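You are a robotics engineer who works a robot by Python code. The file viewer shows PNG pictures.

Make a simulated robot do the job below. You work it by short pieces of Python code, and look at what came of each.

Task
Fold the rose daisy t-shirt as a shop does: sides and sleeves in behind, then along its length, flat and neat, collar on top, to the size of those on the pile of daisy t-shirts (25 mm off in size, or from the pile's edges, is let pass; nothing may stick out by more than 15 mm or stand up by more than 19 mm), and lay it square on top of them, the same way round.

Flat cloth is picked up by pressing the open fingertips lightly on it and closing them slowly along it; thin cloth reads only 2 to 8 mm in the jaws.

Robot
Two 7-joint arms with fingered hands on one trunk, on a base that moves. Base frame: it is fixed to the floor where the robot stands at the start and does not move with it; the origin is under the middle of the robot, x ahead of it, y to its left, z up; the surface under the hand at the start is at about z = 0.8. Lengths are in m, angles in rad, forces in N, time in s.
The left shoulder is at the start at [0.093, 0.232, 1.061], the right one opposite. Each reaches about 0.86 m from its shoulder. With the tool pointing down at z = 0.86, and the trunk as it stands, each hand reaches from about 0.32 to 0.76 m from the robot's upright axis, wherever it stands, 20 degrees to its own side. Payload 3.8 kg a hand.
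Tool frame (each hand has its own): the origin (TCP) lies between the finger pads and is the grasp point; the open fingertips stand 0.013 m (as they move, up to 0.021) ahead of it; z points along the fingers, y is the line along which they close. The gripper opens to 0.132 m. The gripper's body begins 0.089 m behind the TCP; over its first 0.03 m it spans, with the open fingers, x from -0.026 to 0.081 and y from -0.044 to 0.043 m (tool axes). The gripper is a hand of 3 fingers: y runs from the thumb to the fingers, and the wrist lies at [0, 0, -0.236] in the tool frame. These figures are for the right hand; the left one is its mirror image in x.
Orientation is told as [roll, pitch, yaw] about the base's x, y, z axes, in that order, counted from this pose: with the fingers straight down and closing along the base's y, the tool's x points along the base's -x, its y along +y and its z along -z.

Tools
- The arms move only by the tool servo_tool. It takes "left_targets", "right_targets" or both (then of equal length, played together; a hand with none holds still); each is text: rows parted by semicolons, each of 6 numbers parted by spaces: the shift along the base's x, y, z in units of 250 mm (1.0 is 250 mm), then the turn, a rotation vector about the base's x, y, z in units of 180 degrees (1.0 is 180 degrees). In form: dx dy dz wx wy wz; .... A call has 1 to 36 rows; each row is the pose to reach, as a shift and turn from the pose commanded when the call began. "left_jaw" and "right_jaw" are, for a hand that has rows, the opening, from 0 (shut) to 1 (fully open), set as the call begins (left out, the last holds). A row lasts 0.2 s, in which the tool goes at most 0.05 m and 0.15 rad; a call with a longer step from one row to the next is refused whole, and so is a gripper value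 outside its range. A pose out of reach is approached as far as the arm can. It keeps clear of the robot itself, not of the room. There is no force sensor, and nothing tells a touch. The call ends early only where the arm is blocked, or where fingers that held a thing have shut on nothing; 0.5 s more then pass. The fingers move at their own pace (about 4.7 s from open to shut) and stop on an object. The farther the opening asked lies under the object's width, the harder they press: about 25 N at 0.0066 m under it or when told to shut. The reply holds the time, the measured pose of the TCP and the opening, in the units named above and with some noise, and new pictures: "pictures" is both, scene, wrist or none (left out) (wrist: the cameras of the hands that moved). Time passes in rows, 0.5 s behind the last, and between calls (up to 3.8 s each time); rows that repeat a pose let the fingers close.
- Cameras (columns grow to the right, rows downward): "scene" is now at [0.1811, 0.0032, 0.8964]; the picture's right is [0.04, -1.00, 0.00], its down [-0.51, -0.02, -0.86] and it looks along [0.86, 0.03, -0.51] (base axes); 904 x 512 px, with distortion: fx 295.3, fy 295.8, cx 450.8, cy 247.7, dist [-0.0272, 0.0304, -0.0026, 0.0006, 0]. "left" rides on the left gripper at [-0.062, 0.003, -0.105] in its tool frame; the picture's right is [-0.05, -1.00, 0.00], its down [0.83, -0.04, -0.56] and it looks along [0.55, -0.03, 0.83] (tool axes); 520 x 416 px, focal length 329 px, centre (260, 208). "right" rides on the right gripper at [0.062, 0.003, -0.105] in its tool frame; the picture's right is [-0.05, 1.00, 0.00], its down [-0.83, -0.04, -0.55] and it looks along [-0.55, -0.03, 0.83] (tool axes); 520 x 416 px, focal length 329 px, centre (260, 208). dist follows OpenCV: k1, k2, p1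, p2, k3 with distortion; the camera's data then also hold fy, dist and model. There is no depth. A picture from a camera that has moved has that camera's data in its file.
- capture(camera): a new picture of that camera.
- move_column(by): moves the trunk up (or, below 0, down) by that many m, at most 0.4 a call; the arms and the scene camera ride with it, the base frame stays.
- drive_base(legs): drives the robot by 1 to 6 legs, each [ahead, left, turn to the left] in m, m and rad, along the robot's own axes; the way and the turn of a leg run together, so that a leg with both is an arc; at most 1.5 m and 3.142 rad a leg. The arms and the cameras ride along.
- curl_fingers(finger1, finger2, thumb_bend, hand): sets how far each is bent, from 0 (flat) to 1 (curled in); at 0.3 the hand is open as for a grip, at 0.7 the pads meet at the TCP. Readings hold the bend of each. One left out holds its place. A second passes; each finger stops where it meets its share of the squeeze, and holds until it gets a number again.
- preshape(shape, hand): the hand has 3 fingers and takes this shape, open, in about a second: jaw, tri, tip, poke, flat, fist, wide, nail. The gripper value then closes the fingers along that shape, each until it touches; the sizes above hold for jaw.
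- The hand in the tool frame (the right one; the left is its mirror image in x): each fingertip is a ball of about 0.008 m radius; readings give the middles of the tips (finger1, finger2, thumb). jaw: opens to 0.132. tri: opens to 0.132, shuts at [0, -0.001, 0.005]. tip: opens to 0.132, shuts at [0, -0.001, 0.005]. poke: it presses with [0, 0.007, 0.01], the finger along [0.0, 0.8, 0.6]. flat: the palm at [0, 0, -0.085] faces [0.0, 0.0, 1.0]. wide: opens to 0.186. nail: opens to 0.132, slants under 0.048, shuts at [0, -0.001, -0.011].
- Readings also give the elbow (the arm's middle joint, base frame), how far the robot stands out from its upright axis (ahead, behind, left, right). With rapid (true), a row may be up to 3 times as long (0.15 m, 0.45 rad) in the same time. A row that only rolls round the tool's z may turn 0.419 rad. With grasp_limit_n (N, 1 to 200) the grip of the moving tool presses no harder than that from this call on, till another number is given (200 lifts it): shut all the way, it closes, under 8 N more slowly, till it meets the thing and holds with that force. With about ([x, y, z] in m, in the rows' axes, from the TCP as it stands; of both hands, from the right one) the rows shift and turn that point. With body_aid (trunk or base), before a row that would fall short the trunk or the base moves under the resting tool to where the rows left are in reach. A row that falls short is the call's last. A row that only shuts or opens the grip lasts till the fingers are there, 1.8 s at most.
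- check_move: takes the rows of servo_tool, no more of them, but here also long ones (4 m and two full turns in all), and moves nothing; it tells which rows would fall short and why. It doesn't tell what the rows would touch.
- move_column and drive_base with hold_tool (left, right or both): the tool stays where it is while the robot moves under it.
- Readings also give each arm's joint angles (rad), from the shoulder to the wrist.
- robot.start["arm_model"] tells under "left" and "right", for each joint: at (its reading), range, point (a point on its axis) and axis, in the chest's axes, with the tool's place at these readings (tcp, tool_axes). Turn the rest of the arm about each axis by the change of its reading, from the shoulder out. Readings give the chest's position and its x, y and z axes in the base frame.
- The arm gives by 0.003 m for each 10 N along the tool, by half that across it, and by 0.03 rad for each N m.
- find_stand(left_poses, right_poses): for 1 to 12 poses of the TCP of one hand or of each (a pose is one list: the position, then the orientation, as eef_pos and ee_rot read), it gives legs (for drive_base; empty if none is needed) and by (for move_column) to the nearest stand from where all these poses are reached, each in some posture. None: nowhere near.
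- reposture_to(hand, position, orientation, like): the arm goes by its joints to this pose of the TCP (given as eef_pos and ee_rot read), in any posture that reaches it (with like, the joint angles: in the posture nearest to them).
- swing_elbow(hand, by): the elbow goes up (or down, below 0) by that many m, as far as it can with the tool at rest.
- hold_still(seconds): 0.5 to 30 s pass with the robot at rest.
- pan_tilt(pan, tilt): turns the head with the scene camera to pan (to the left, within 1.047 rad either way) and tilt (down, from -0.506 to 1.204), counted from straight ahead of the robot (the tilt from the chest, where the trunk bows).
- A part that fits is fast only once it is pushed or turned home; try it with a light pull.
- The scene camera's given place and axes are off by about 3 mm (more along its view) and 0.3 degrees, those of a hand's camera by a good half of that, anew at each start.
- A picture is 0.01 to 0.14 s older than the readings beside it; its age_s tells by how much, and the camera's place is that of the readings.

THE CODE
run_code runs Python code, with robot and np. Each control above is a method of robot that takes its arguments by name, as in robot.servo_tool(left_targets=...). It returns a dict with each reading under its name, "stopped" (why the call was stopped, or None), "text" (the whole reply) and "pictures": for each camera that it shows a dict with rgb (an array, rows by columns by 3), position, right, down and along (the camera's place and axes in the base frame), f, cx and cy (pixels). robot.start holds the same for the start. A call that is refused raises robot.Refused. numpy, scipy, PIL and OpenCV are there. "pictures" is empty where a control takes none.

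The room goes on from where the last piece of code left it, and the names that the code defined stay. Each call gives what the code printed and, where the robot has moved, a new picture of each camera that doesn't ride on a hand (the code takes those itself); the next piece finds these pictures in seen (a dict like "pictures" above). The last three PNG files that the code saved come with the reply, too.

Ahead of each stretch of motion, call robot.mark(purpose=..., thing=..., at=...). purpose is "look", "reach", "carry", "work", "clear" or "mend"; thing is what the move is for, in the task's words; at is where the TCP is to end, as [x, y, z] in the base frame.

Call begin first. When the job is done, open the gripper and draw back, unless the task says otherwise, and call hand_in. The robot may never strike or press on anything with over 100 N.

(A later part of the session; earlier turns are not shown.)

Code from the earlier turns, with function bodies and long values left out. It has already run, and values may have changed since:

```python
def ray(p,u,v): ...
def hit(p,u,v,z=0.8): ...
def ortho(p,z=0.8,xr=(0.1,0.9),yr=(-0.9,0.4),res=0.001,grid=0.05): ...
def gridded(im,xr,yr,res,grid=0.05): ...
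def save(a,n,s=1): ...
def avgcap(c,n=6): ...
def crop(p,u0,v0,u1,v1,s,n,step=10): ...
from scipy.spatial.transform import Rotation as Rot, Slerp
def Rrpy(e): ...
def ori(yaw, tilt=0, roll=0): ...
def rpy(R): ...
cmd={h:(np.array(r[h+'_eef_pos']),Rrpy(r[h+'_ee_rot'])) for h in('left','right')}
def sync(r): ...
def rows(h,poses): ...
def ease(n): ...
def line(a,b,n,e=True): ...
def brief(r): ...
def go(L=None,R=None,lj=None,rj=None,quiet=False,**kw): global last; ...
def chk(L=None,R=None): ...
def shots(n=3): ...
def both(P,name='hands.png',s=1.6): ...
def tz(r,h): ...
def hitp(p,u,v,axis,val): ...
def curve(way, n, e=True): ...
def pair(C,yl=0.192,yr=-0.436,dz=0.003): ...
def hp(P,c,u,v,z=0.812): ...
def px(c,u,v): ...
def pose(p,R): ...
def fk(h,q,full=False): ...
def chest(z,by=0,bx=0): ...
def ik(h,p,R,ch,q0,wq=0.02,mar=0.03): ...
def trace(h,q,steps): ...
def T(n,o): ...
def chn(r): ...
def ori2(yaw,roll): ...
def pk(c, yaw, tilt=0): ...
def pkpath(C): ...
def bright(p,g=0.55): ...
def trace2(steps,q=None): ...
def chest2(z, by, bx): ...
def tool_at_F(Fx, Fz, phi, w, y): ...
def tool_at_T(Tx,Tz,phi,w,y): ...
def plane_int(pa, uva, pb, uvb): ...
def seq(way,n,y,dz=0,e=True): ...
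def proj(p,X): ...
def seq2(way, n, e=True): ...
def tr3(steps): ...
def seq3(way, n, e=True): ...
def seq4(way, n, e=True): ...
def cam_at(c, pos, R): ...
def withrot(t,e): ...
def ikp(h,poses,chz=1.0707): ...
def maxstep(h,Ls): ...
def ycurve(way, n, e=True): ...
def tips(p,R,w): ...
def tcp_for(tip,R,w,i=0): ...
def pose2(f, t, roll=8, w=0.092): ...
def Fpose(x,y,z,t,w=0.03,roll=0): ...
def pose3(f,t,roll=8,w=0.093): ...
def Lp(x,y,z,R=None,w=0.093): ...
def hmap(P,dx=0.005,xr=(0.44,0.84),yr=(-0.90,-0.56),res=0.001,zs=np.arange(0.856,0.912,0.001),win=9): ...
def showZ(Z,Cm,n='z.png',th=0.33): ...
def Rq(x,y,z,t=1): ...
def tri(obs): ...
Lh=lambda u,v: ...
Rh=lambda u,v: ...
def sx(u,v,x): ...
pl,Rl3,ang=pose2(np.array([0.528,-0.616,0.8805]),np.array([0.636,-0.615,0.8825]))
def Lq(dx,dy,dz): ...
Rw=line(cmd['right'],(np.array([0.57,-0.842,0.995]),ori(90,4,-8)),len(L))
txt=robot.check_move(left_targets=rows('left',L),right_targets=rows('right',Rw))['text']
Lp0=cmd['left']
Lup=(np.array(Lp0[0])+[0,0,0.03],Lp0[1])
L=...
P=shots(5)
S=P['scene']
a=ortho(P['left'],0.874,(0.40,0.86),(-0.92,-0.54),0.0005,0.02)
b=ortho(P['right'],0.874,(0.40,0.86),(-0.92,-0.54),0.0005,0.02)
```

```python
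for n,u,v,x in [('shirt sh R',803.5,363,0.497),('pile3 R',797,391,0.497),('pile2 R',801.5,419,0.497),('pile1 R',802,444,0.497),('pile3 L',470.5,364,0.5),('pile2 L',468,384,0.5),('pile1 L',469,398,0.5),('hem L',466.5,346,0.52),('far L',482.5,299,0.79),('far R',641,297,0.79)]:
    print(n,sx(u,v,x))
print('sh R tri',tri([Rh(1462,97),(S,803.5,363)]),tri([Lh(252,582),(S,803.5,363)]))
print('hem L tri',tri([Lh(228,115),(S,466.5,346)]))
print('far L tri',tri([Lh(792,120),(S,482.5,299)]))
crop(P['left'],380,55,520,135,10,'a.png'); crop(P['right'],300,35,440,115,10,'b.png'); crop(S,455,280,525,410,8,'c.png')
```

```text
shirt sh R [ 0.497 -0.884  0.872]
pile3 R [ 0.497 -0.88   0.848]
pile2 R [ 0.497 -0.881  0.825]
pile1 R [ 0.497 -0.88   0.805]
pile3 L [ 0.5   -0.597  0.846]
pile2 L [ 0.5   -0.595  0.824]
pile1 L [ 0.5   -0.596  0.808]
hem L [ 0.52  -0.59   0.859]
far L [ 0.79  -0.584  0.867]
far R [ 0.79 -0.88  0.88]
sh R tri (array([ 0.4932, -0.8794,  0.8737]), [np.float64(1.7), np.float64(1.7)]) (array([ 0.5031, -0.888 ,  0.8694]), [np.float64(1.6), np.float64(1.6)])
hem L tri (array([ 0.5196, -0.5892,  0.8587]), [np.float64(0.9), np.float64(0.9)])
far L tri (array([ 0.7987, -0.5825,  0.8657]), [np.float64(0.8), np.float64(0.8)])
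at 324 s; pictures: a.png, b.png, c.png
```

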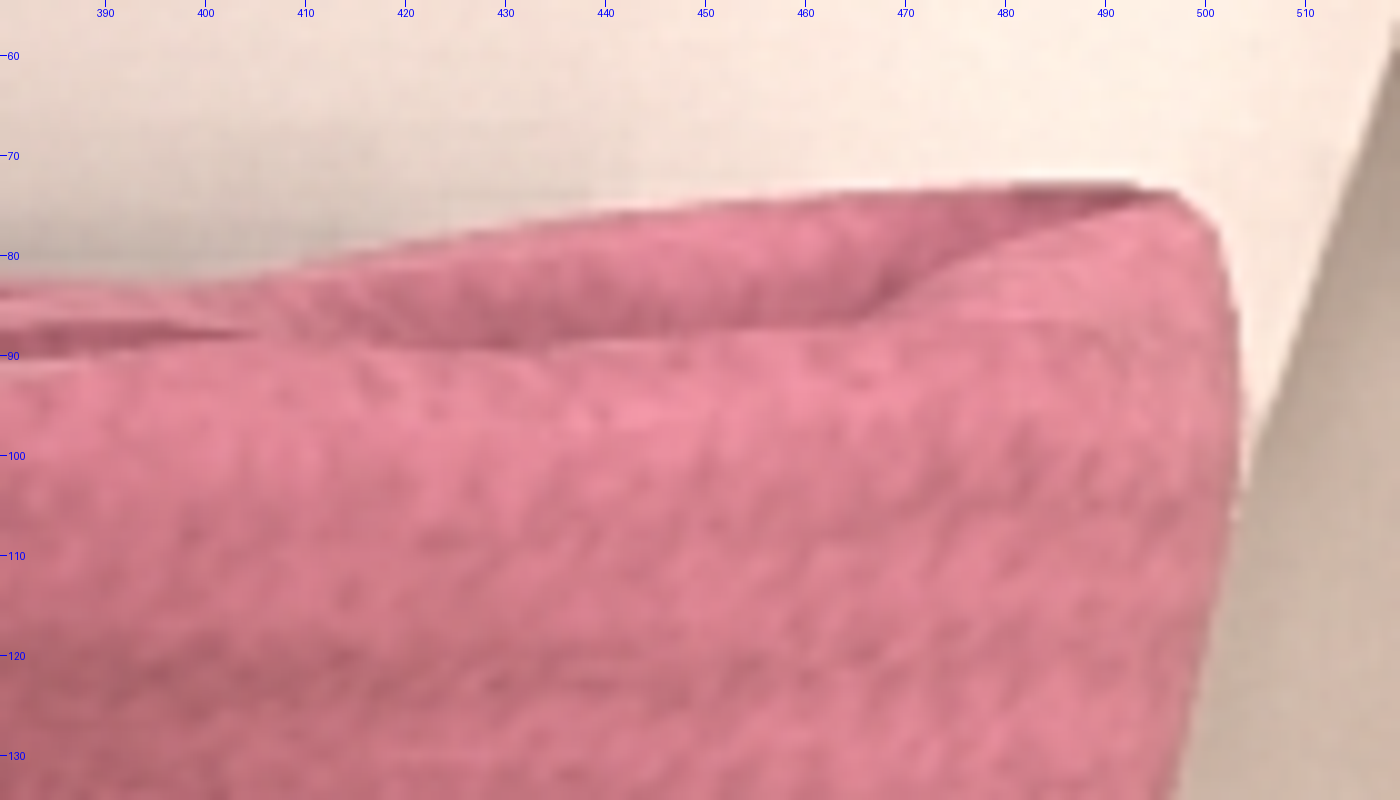

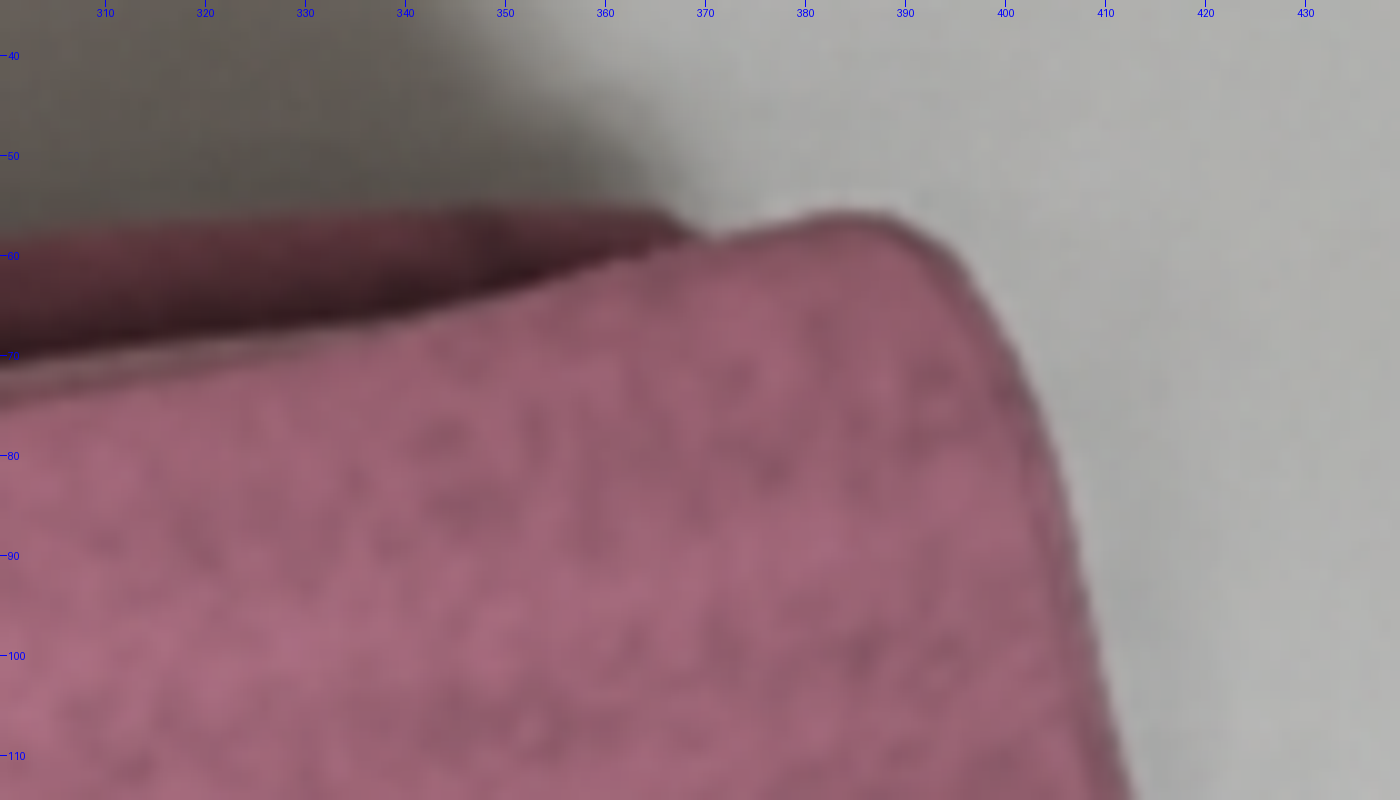

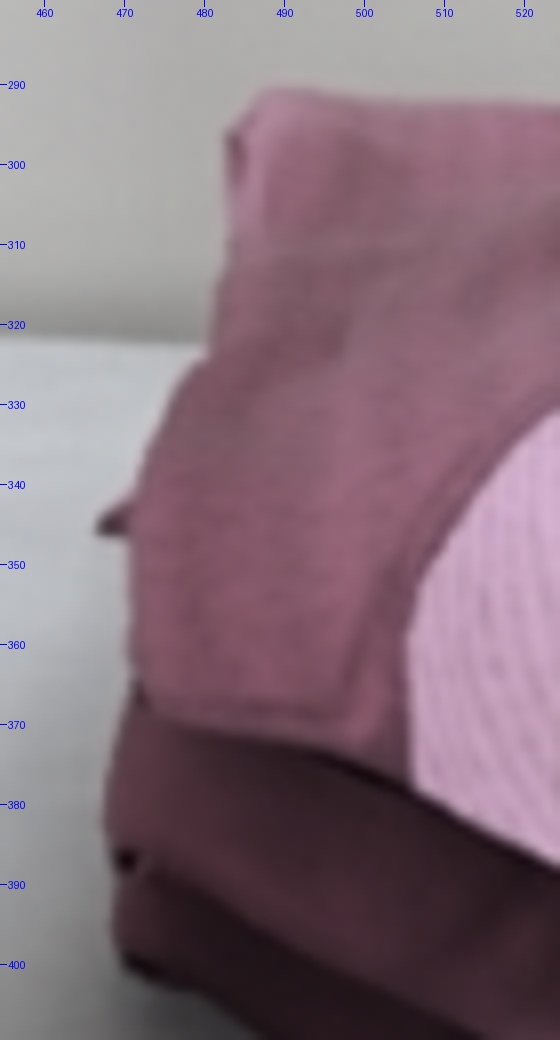

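```python
W1=0.132
def TH(x,y,z,t,roll):
    R=ori(90,t,roll); return tcp_for([x,y,z],R,W1,2),R
def rotz(p,a,c=(0.50,-0.735,0)):
    Q=Rot.from_euler('z',a,degrees=True).as_matrix(); c=np.array(c)
    return c+Q@(np.array(p[0])-c),Q@p[1]
for xl,xr in [(0.755,0.755),(0.745,0.75),(0.735,0.745)]:
    Lc=TH(xl,-0.620,0.882,-2,8); Rc=TH(xr,-0.838,0.884,-2,-5)
    L=line(cmd['left'],TH(xl-0.012,-0.620,0.91,0,8),9)+[TH(xl-0.004,-0.62,0.896,-1,8),TH(xl,-0.62,0.887,-2,8),Lc,rotz(Lc,-2.2)]
    Rw=line(cmd['right'],TH(xr-0.012,-0.838,0.912,0,-5),9)+[TH(xr-0.004,-0.838,0.898,-1,-5),TH(xr,-0.838,0.889,-2,-5),Rc,rotz(Rc,-2.2)]
    print(xl,xr,robot.check_move(left_targets=rows('left',L),right_targets=rows('right',Rw))['text'])
    print([q.round(4) for q in tips(*Lc,W1)],[q.round(4) for q in tips(*Rc,W1)])
```

```text
0.755 0.755 left hand would fall short: row 9, 10, 11, 12, 13 (row 9: the arm is stretched; short by 0.008 m and 0.0 rad; no clear posture reaches the last pose from here; it does with the base 0.1 m ahead and 0.0 to the left; it does with the tool turned by [-0.017, -0.524, -0.07] rad about the base axes; with body_aid the robot looks for a place from which the rows are in reach)
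left fingertips at the last pose, as now bent (base frame): [[0.632, -0.614, 0.887], [0.631, -0.638, 0.883], [0.74, -0.63, 0.882]]
right fingertips at the last pose, as now bent (base frame): [[0.622, -0.854, 0.889], [0.623, -0.83, 0.887], [0.732, -0.846, 0.885]]
[array([ 0.6061, -0.6325,  0.8845]), array([ 0.6061, -0.6087,  0.8878]), array([ 0.755, -0.62 ,  0.882])] [array([ 0.6061, -0.8496,  0.8892]), array([ 0.6061, -0.8257,  0.8871]), array([ 0.755, -0.838,  0.884])]
0.745 0.75 left hand would fall short: row 10, 11, 12, 13 (row 10: the arm is stretched; short by 0.008 m and 0.0 rad; no clear posture reaches the last pose from here; it does with the base 0.1 m ahead and 0.0 to the left; it does with the tool turned by [-0.017, -0.524, -0.07] rad about the base axes; with body_aid the robot looks for a place from which the rows are in reach)
left fingertips at the last pose, as now bent (base frame): [[0.622, -0.614, 0.887], [0.621, -0.638, 0.883], [0.73, -0.629, 0.882]]
right fingertips at the last pose, as now bent (base frame): [[0.617, -0.854, 0.889], [0.618, -0.83, 0.887], [0.727, -0.846, 0.885]]
[array([ 0.5961, -0.6325,  0.8845]), array([ 0.5961, -0.6087,  0.8878]), array([ 0.745, -0.62 ,  0.882])] [array([ 0.6011, -0.8496,  0.8892]), array([ 0.6011, -0.8257,  0.8871]), array([ 0.75 , -0.838,  0.884])]
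0.735 0.745 left hand would fall short: row 11, 12, 13 (row 11: the arm is stretched; short by 0.005 m and 0.017 rad; no clear posture reaches the last pose from here; it does with the base 0.1 m ahead and 0.0 to the left; it does with the tool turned by [-0.017, -0.262, -0.035] rad about the base axes; with body_aid the robot looks for a place from which the rows are in reach)
left fingertips at the last pose, as now bent (base frame): [[0.612, -0.614, 0.887], [0.611, -0.637, 0.883], [0.72, -0.629, 0.882]]
right fingertips at the last pose, as now bent (base frame): [[0.612, -0.853, 0.889], [0.613, -0.829, 0.887], [0.722, -0.846, 0.885]]
[array([ 0.5861, -0.6325,  0.8845]), array([ 0.5861, -0.6087,  0.8878]), array([ 0.735, -0.62 ,  0.882])] [array([ 0.5961, -0.8496,  0.8892]), array([ 0.5961, -0.8257,  0.8871]), array([ 0.745, -0.838,  0.884])]
at 324 s; pictures: scene
```

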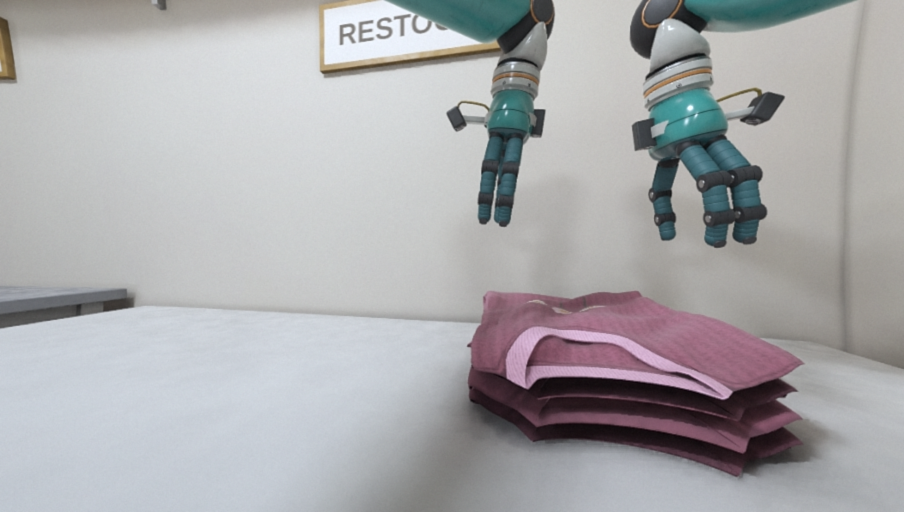

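```python
def TL(x,y,z,yaw=66,t=11,roll=8):
    R=ori(yaw,t,roll); return tcp_for([x,y,z],R,W1,2),R
for xl,t in [(0.765,9),(0.765,12),(0.755,9)]:
    Lc=TL(xl,-0.618,0.881,t=t); Rc=TH(0.755,-0.838,0.883,-1.5,-5)
    L=line(cmd['left'],TL(xl-0.012,-0.618,0.915,t=t+1),10)+[TL(xl-0.004,-0.618,0.898,t=t),TL(xl,-0.618,0.887,t=t),Lc,rotz(Lc,-2.2)]
    Rw=line(cmd['right'],TH(0.743,-0.838,0.914,0,-5),10)+[TH(0.751,-0.838,0.899,-1,-5),TH(0.755,-0.838,0.889,-1.5,-5),Rc,rotz(Rc,-2.2)]
    print(xl,t,robot.check_move(left_targets=rows('left',L),right_targets=rows('right',Rw))['text'].split('\n')[0])
    print([q.round(4) for q in tips(*Lc,W1)],[q.round(4) for q in tips(*rotz(Lc,-2.2),W1)])
```

```text
0.765 9 every row is in reach
[array([ 0.6259, -0.5656,  0.8651]), array([ 0.6355, -0.5441,  0.8697]), array([ 0.765, -0.618,  0.881])] [array([ 0.6323, -0.5706,  0.8651]), array([ 0.6428, -0.5495,  0.8697]), array([ 0.7693, -0.6283,  0.881 ])]
0.765 12 every row is in reach
[array([ 0.6273, -0.5646,  0.8579]), array([ 0.6368, -0.5432,  0.863 ]), array([ 0.765, -0.618,  0.881])] [array([ 0.6337, -0.5696,  0.8579]), array([ 0.6441, -0.5486,  0.863 ]), array([ 0.7693, -0.6283,  0.881 ])]
0.755 9 every row is in reach
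[array([ 0.6159, -0.5656,  0.8651]), array([ 0.6255, -0.5441,  0.8697]), array([ 0.755, -0.618,  0.881])] [array([ 0.6223, -0.5702,  0.8651]), array([ 0.6328, -0.5491,  0.8697]), array([ 0.7593, -0.6279,  0.881 ])]
at 324 s; pictures: scene
```

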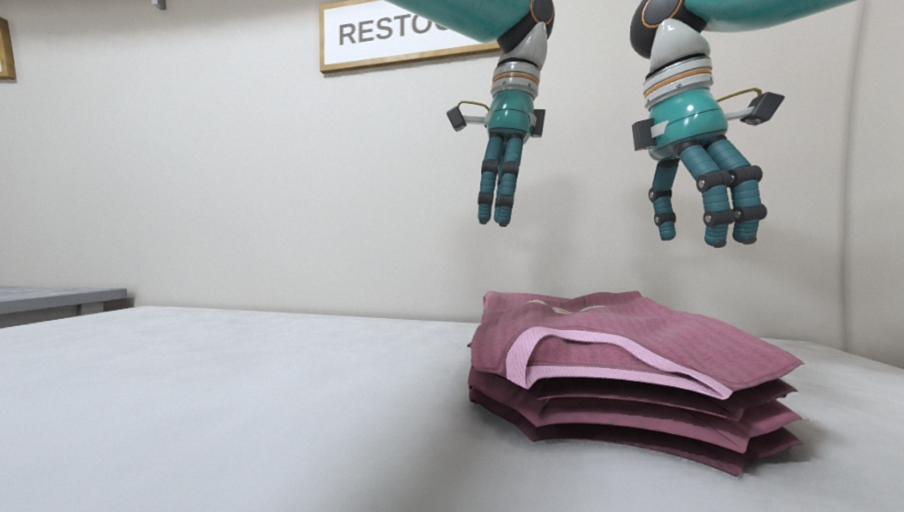

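```python
xl,t=0.765,9
Lc=TL(xl,-0.616,0.879,t=t); Rc=TH(0.755,-0.838,0.881,-1.5,-5)
L=line(cmd['left'],TL(xl-0.012,-0.616,0.915,t=t+1),10)+[TL(xl-0.004,-0.616,0.898,t=t),TL(xl,-0.616,0.887,t=t),TL(xl,-0.616,0.882,t=t),Lc]
Rw=line(cmd['right'],TH(0.743,-0.838,0.914,0,-5),10)+[TH(0.751,-0.838,0.899,-1,-5),TH(0.755,-0.838,0.889,-1.5,-5),TH(0.755,-0.838,0.884,-1.5,-5),Rc]
print(maxstep('left',L),maxstep('right',Rw))
robot.mark(purpose='reach',thing='rose daisy t-shirt',at=Lc[0].round(3).tolist())
go(L,Rw,lj=1.0,rj=1.0)
P=shots(3); S=P['scene']
both(P); crop(S,400,230,900,480,3,'sc.png',20)
```

```text
(np.float64(0.018272034352792715), np.float64(0.05264702295319882)) (np.float64(0.015903387748818373), np.float64(0.017453292519943285))
t 326.9 stopped None chest [0.0415, -0.6562, 1.0708] base [-0.0008, -0.6557, -0.001]
left pos [0.6982, -0.5857, 0.8765] err mm [ 1.5 -0.9 -0. ] rot err [-0.002 -0.005 -0.001] w 0.132 bend [0.3, 0.3, 0.28]
    tips [[-0.012, 0.0739, 0.005], [0.0125, 0.0744, 0.0052], [0.0004, -0.0752, 0.004]] q [2.246, 0.449, -1.859, 0.684, -1.229, 1.374, 0.234] elbow [0.4058, -0.463, 1.136]
right pos [0.681, -0.8363, 0.8881] err mm [0.9 1.2 1.2] rot err [ 0.001 -0.004  0.002] w 0.131 bend [0.3, 0.3, 0.3]
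    tips [[0.0124, 0.0738, 0.0048], [-0.0117, 0.0742, 0.0043], [0.0008, -0.0749, 0.0038]] q [2.054, 0.649, -1.332, 0.675, 1.567, -1.684, -2.672] elbow [0.4091, -0.9261, 1.105]
at 327 s; pictures: scene, hands.png, sc.png
```

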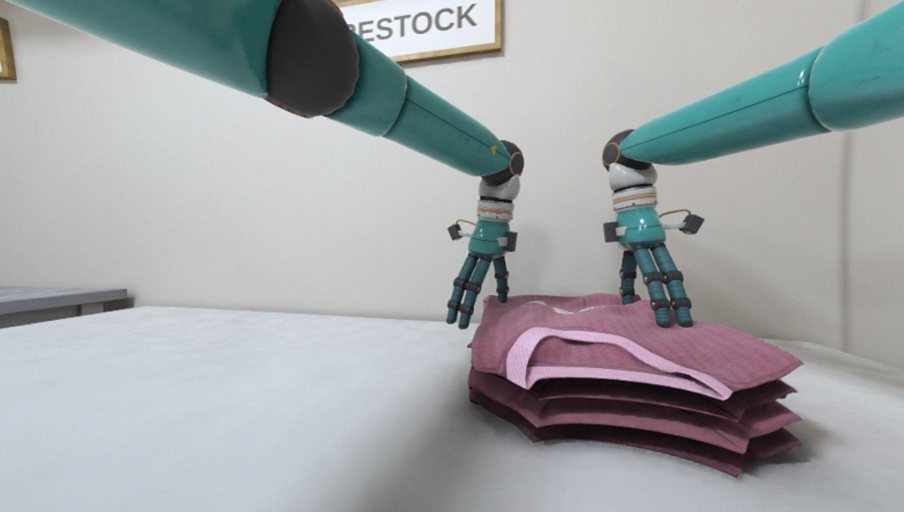

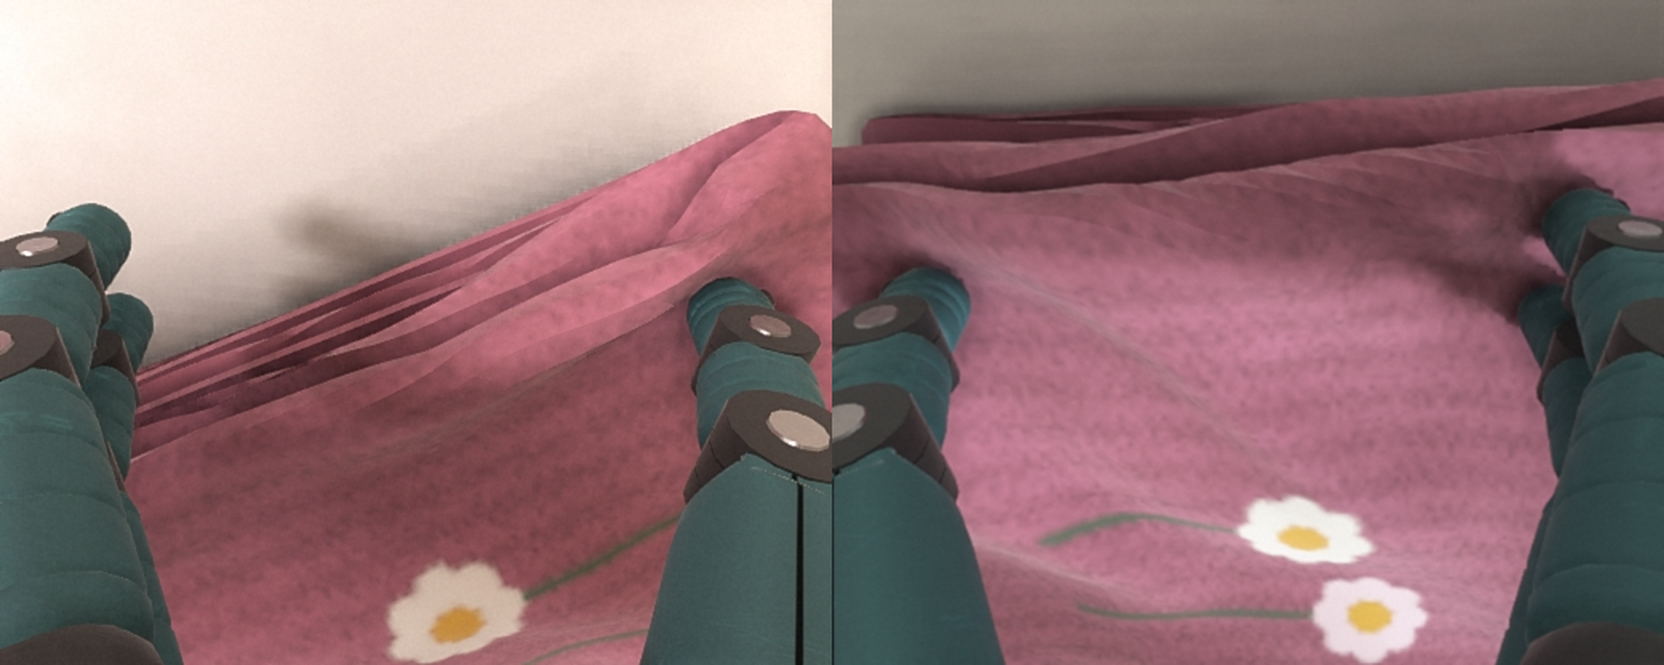

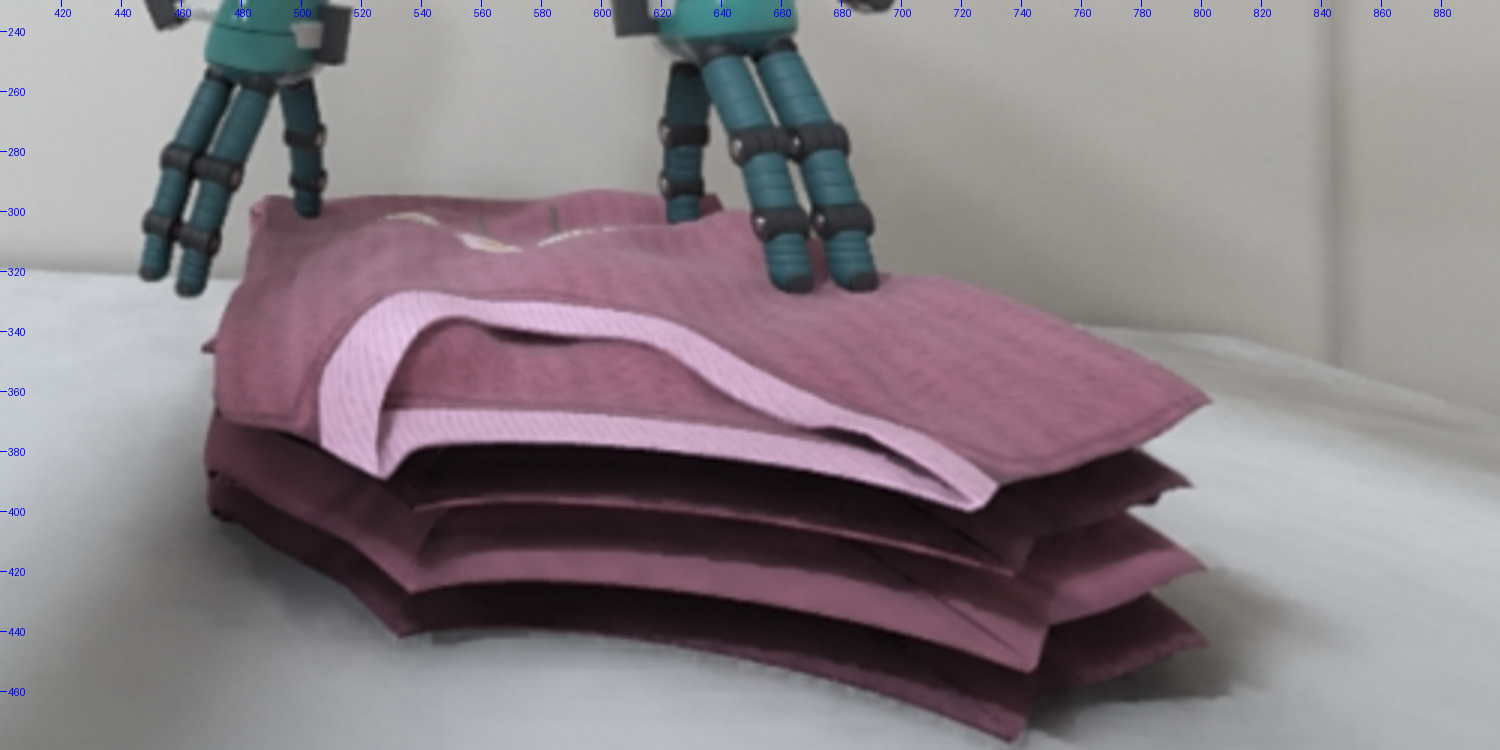

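```python
Lc=TL(xl,-0.616,0.876,t=t); Rc=TH(0.755,-0.838,0.878,-1.5,-5)
robot.mark(purpose='work',thing='rose daisy t-shirt',at=rotz(Lc,-2.2)[0].round(3).tolist())
go(line(cmd['left'],Lc,2),line(cmd['right'],Rc,2))
```

```text
t 327.9 stopped None chest [0.0414, -0.6562, 1.0708] base [-0.0008, -0.6557, -0.002]
left pos [0.6987, -0.5862, 0.8747] err mm [ 2.  -1.4  1.2] rot err [-0.002 -0.006 -0.   ] w 0.1308 bend [0.3, 0.3, 0.31]
    tips [[-0.012, 0.0739, 0.005], [0.0125, 0.0744, 0.0052], [0.0004, -0.0752, 0.004]] q [2.241, 0.44, -1.861, 0.672, -1.229, 1.374, 0.232] elbow [0.4061, -0.4651, 1.1339]
right pos [0.6808, -0.8366, 0.8861] err mm [0.7 0.9 2.2] rot err [ 0.002 -0.005  0.001] w 0.131 bend [0.3, 0.3, 0.3]
    tips [[0.0124, 0.0738, 0.0048], [-0.0117, 0.0742, 0.0043], [0.0008, -0.0749, 0.0038]] q [2.051, 0.651, -1.332, 0.684, 1.566, -1.681, -2.667] elbow [0.409, -0.9271, 1.1039]
at 328 s; pictures: scene
```

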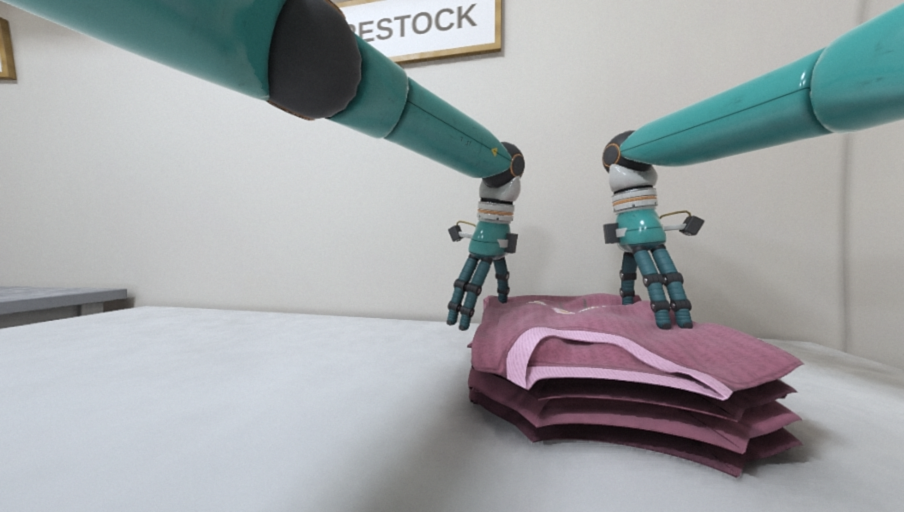

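```python
c0=(0.53,-0.735,0)
A=[-2.5*s for s in ease(6)]
S0=S
go([rotz(Lc,a,c0) for a in A],[rotz(Rc,a,c0) for a in A])
P=shots(3); S=P['scene']
both(P); crop(S,400,230,900,480,3,'sc.png',20)
a=ortho(P['left'],0.868,(0.56,0.84),(-0.72,-0.54),0.0003,0.02); b=ortho(P['right'],0.868,(0.56,0.84),(-0.92,-0.74),0.0003,0.02)
save(np.hstack([a,b]),'o.png')
```

```text
t 330.2 stopped None chest [0.041, -0.6558, 1.0708] base [-0.0008, -0.6557, -0.001]
left pos [0.7046, -0.5921, 0.8752] err mm [1.5 0.2 1.7] rot err [-0.003 -0.009  0.006] w 0.132 bend [0.3, 0.3, 0.29]
    tips [[-0.012, 0.0739, 0.005], [0.0125, 0.0744, 0.0052], [-0.0004, -0.0739, 0.0051]] q [2.231, 0.4, -1.85, 0.593, -1.229, 1.381, 0.161] elbow [0.405, -0.4769, 1.127]
right pos [0.6766, -0.8418, 0.886] err mm [1.1 2.1 2.1] rot err [ 0.002 -0.005  0.011] w 0.132 bend [0.3, 0.3, 0.29]
    tips [[0.0119, 0.0742, 0.0061], [-0.0117, 0.0742, 0.0043], [0.0003, -0.0762, 0.0046]] q [2.04, 0.682, -1.325, 0.731, 1.567, -1.684, -2.616] elbow [0.4082, -0.9382, 1.1041]
at 330 s; pictures: scene, hands.png, sc.png, o.png
```

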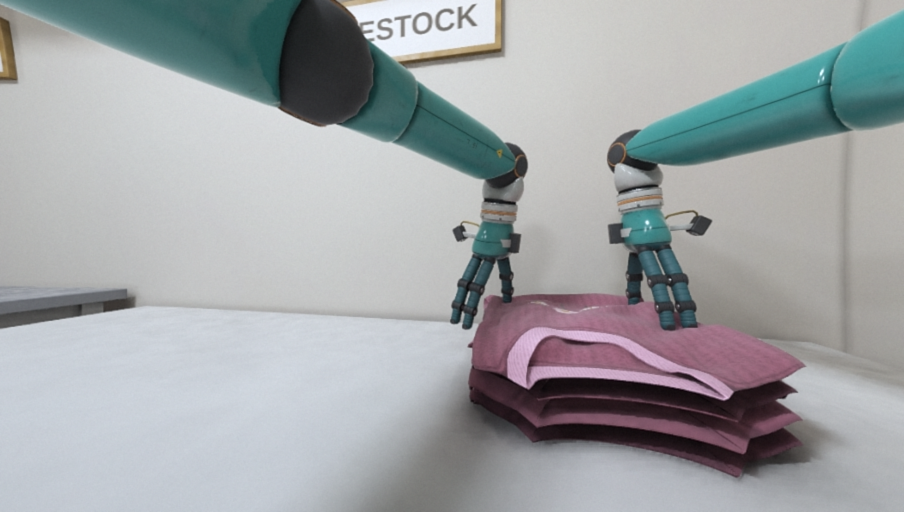

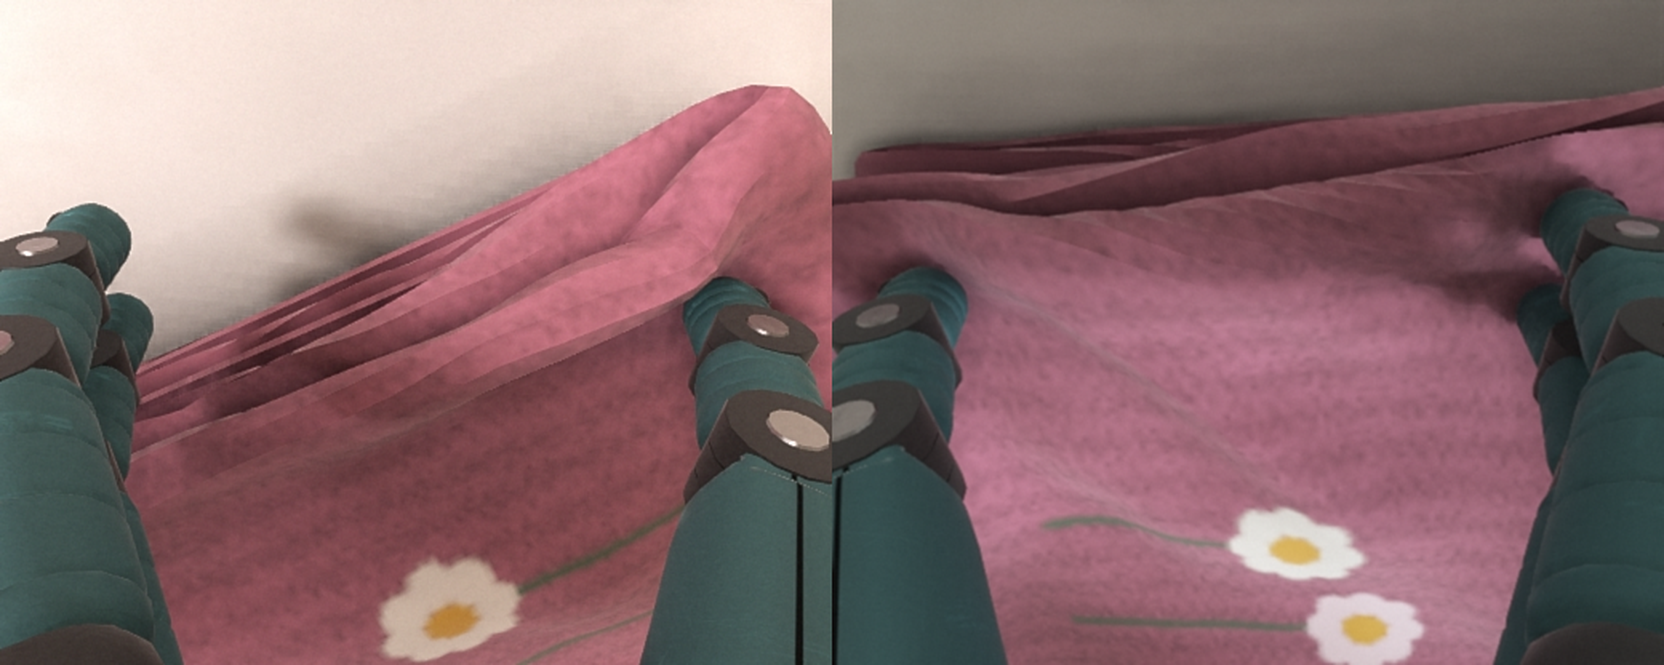

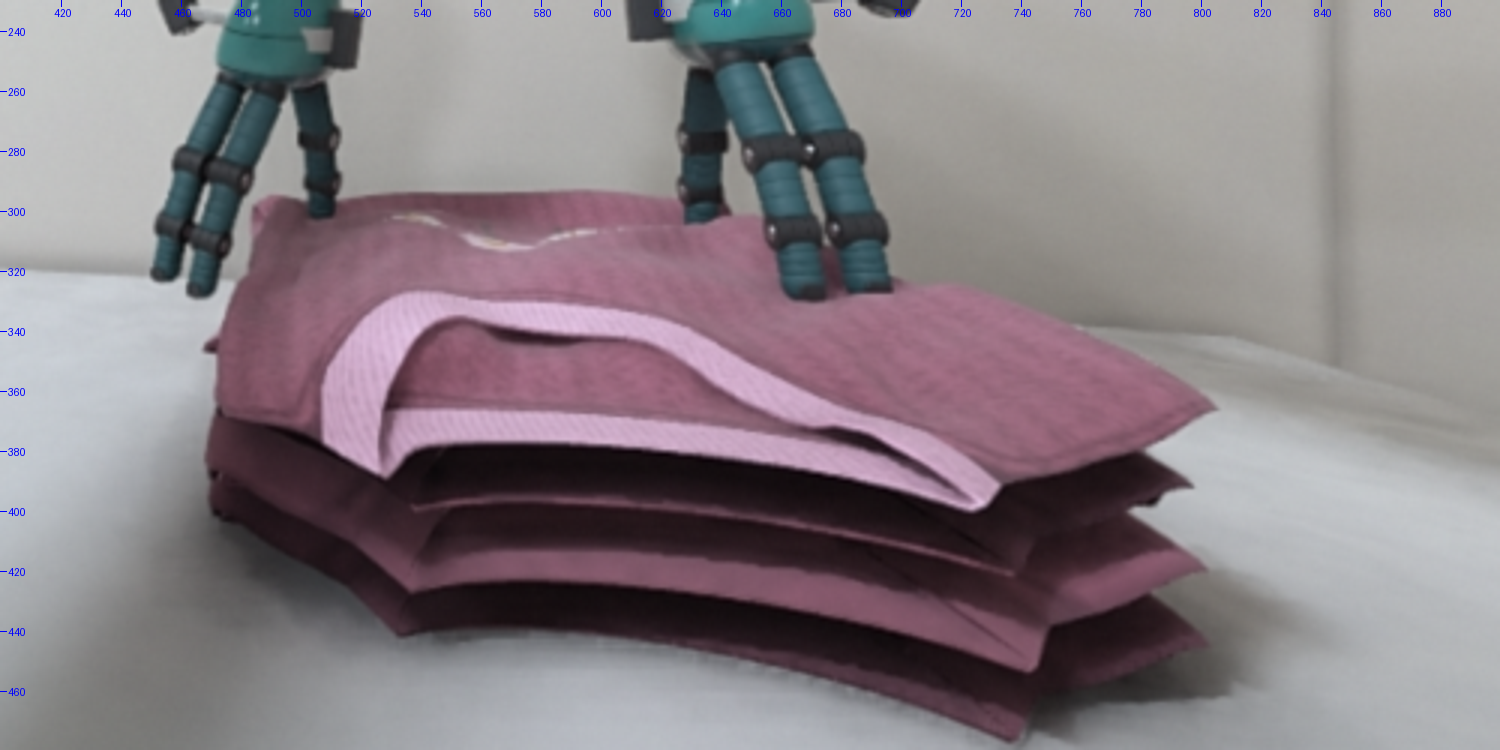

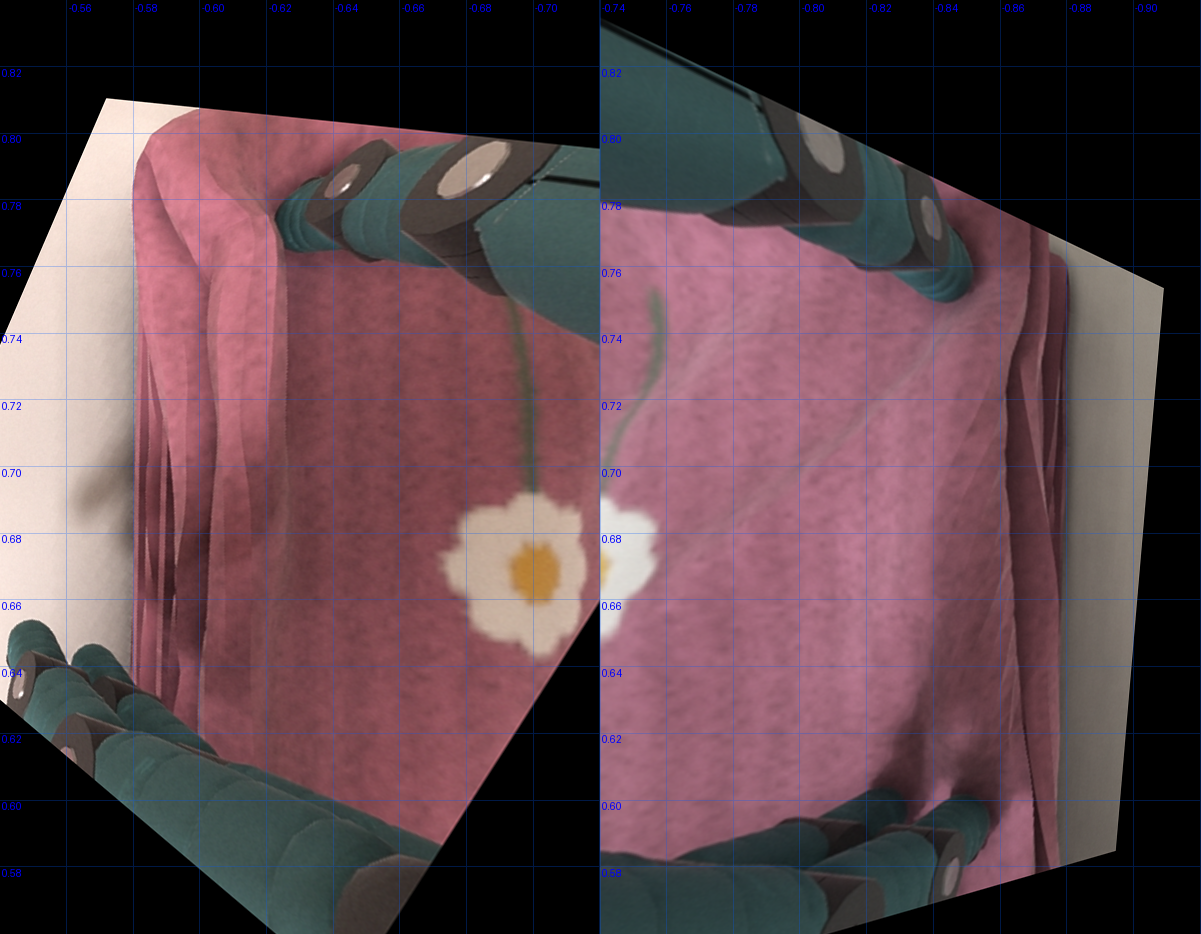

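```python
L1=cmd['left']; R1=cmd['right']; S1=S; P1=P
L2=(L1[0]+np.array([0.0,-0.009,-0.0005]),L1[1]); R2=rotz((R1[0]+np.array([0,0,-0.0005]),R1[1]),-3.2,(0.60,-0.84,0))
L=line(L1,L2,5); Rw=line(R1,R2,5)
txt=robot.check_move(left_targets=rows('left',L),right_targets=rows('right',Rw))['text']; print(txt)
if 'every row is in reach' in txt:
    robot.mark(purpose='work',thing='rose daisy t-shirt',at=L2[0].round(3).tolist())
    go(L,Rw)
    P=shots(3); S=P['scene']
    both(P); crop(S,400,230,900,480,3,'sc.png',20)
    a=ortho(P['left'],0.868,(0.56,0.84),(-0.72,-0.54),0.0003,0.02); b=ortho(P['right'],0.868,(0.56,0.84),(-0.92,-0.74),0.0003,0.02)
    save(np.hstack([a,b]),'o.png')
```

```text
every row is in reach
left fingertips at the last pose, as now bent (base frame): [[0.645, -0.557, 0.864], [0.634, -0.578, 0.859], [0.771, -0.636, 0.875]]
right fingertips at the last pose, as now bent (base frame): [[0.601, -0.852, 0.882], [0.604, -0.829, 0.88], [0.752, -0.855, 0.878]]
t 331.8 stopped None chest [0.0411, -0.6557, 1.0708] base [-0.0008, -0.6557, -0.001]
left pos [0.7052, -0.6004, 0.8748] err mm [2.1 0.9 1.8] rot err [-0.003 -0.007  0.006] w 0.132 bend [0.3, 0.3, 0.29]
    tips [[-0.012, 0.0739, 0.005], [0.0125, 0.0744, 0.0052], [0.0005, -0.0757, 0.0041]] q [2.224, 0.358, -1.847, 0.529, -1.227, 1.396, 0.143] elbow [0.403, -0.49, 1.1218]
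right pos [0.6764, -0.8458, 0.8858] err mm [1.2 2.3 2.4] rot err [ 0.001 -0.003  0.006] w 0.1306 bend [0.3, 0.3, 0.3]
    tips [[0.0123, 0.0735, 0.0051], [-0.0117, 0.0742, 0.0043], [0.0, -0.0745, 0.0035]] q [2.039, 0.686, -1.319, 0.726, 1.567, -1.689, -2.567] elbow [0.4068, -0.9391, 1.1029]
at 332 s; pictures: scene, hands.png, sc.png, o.png
```

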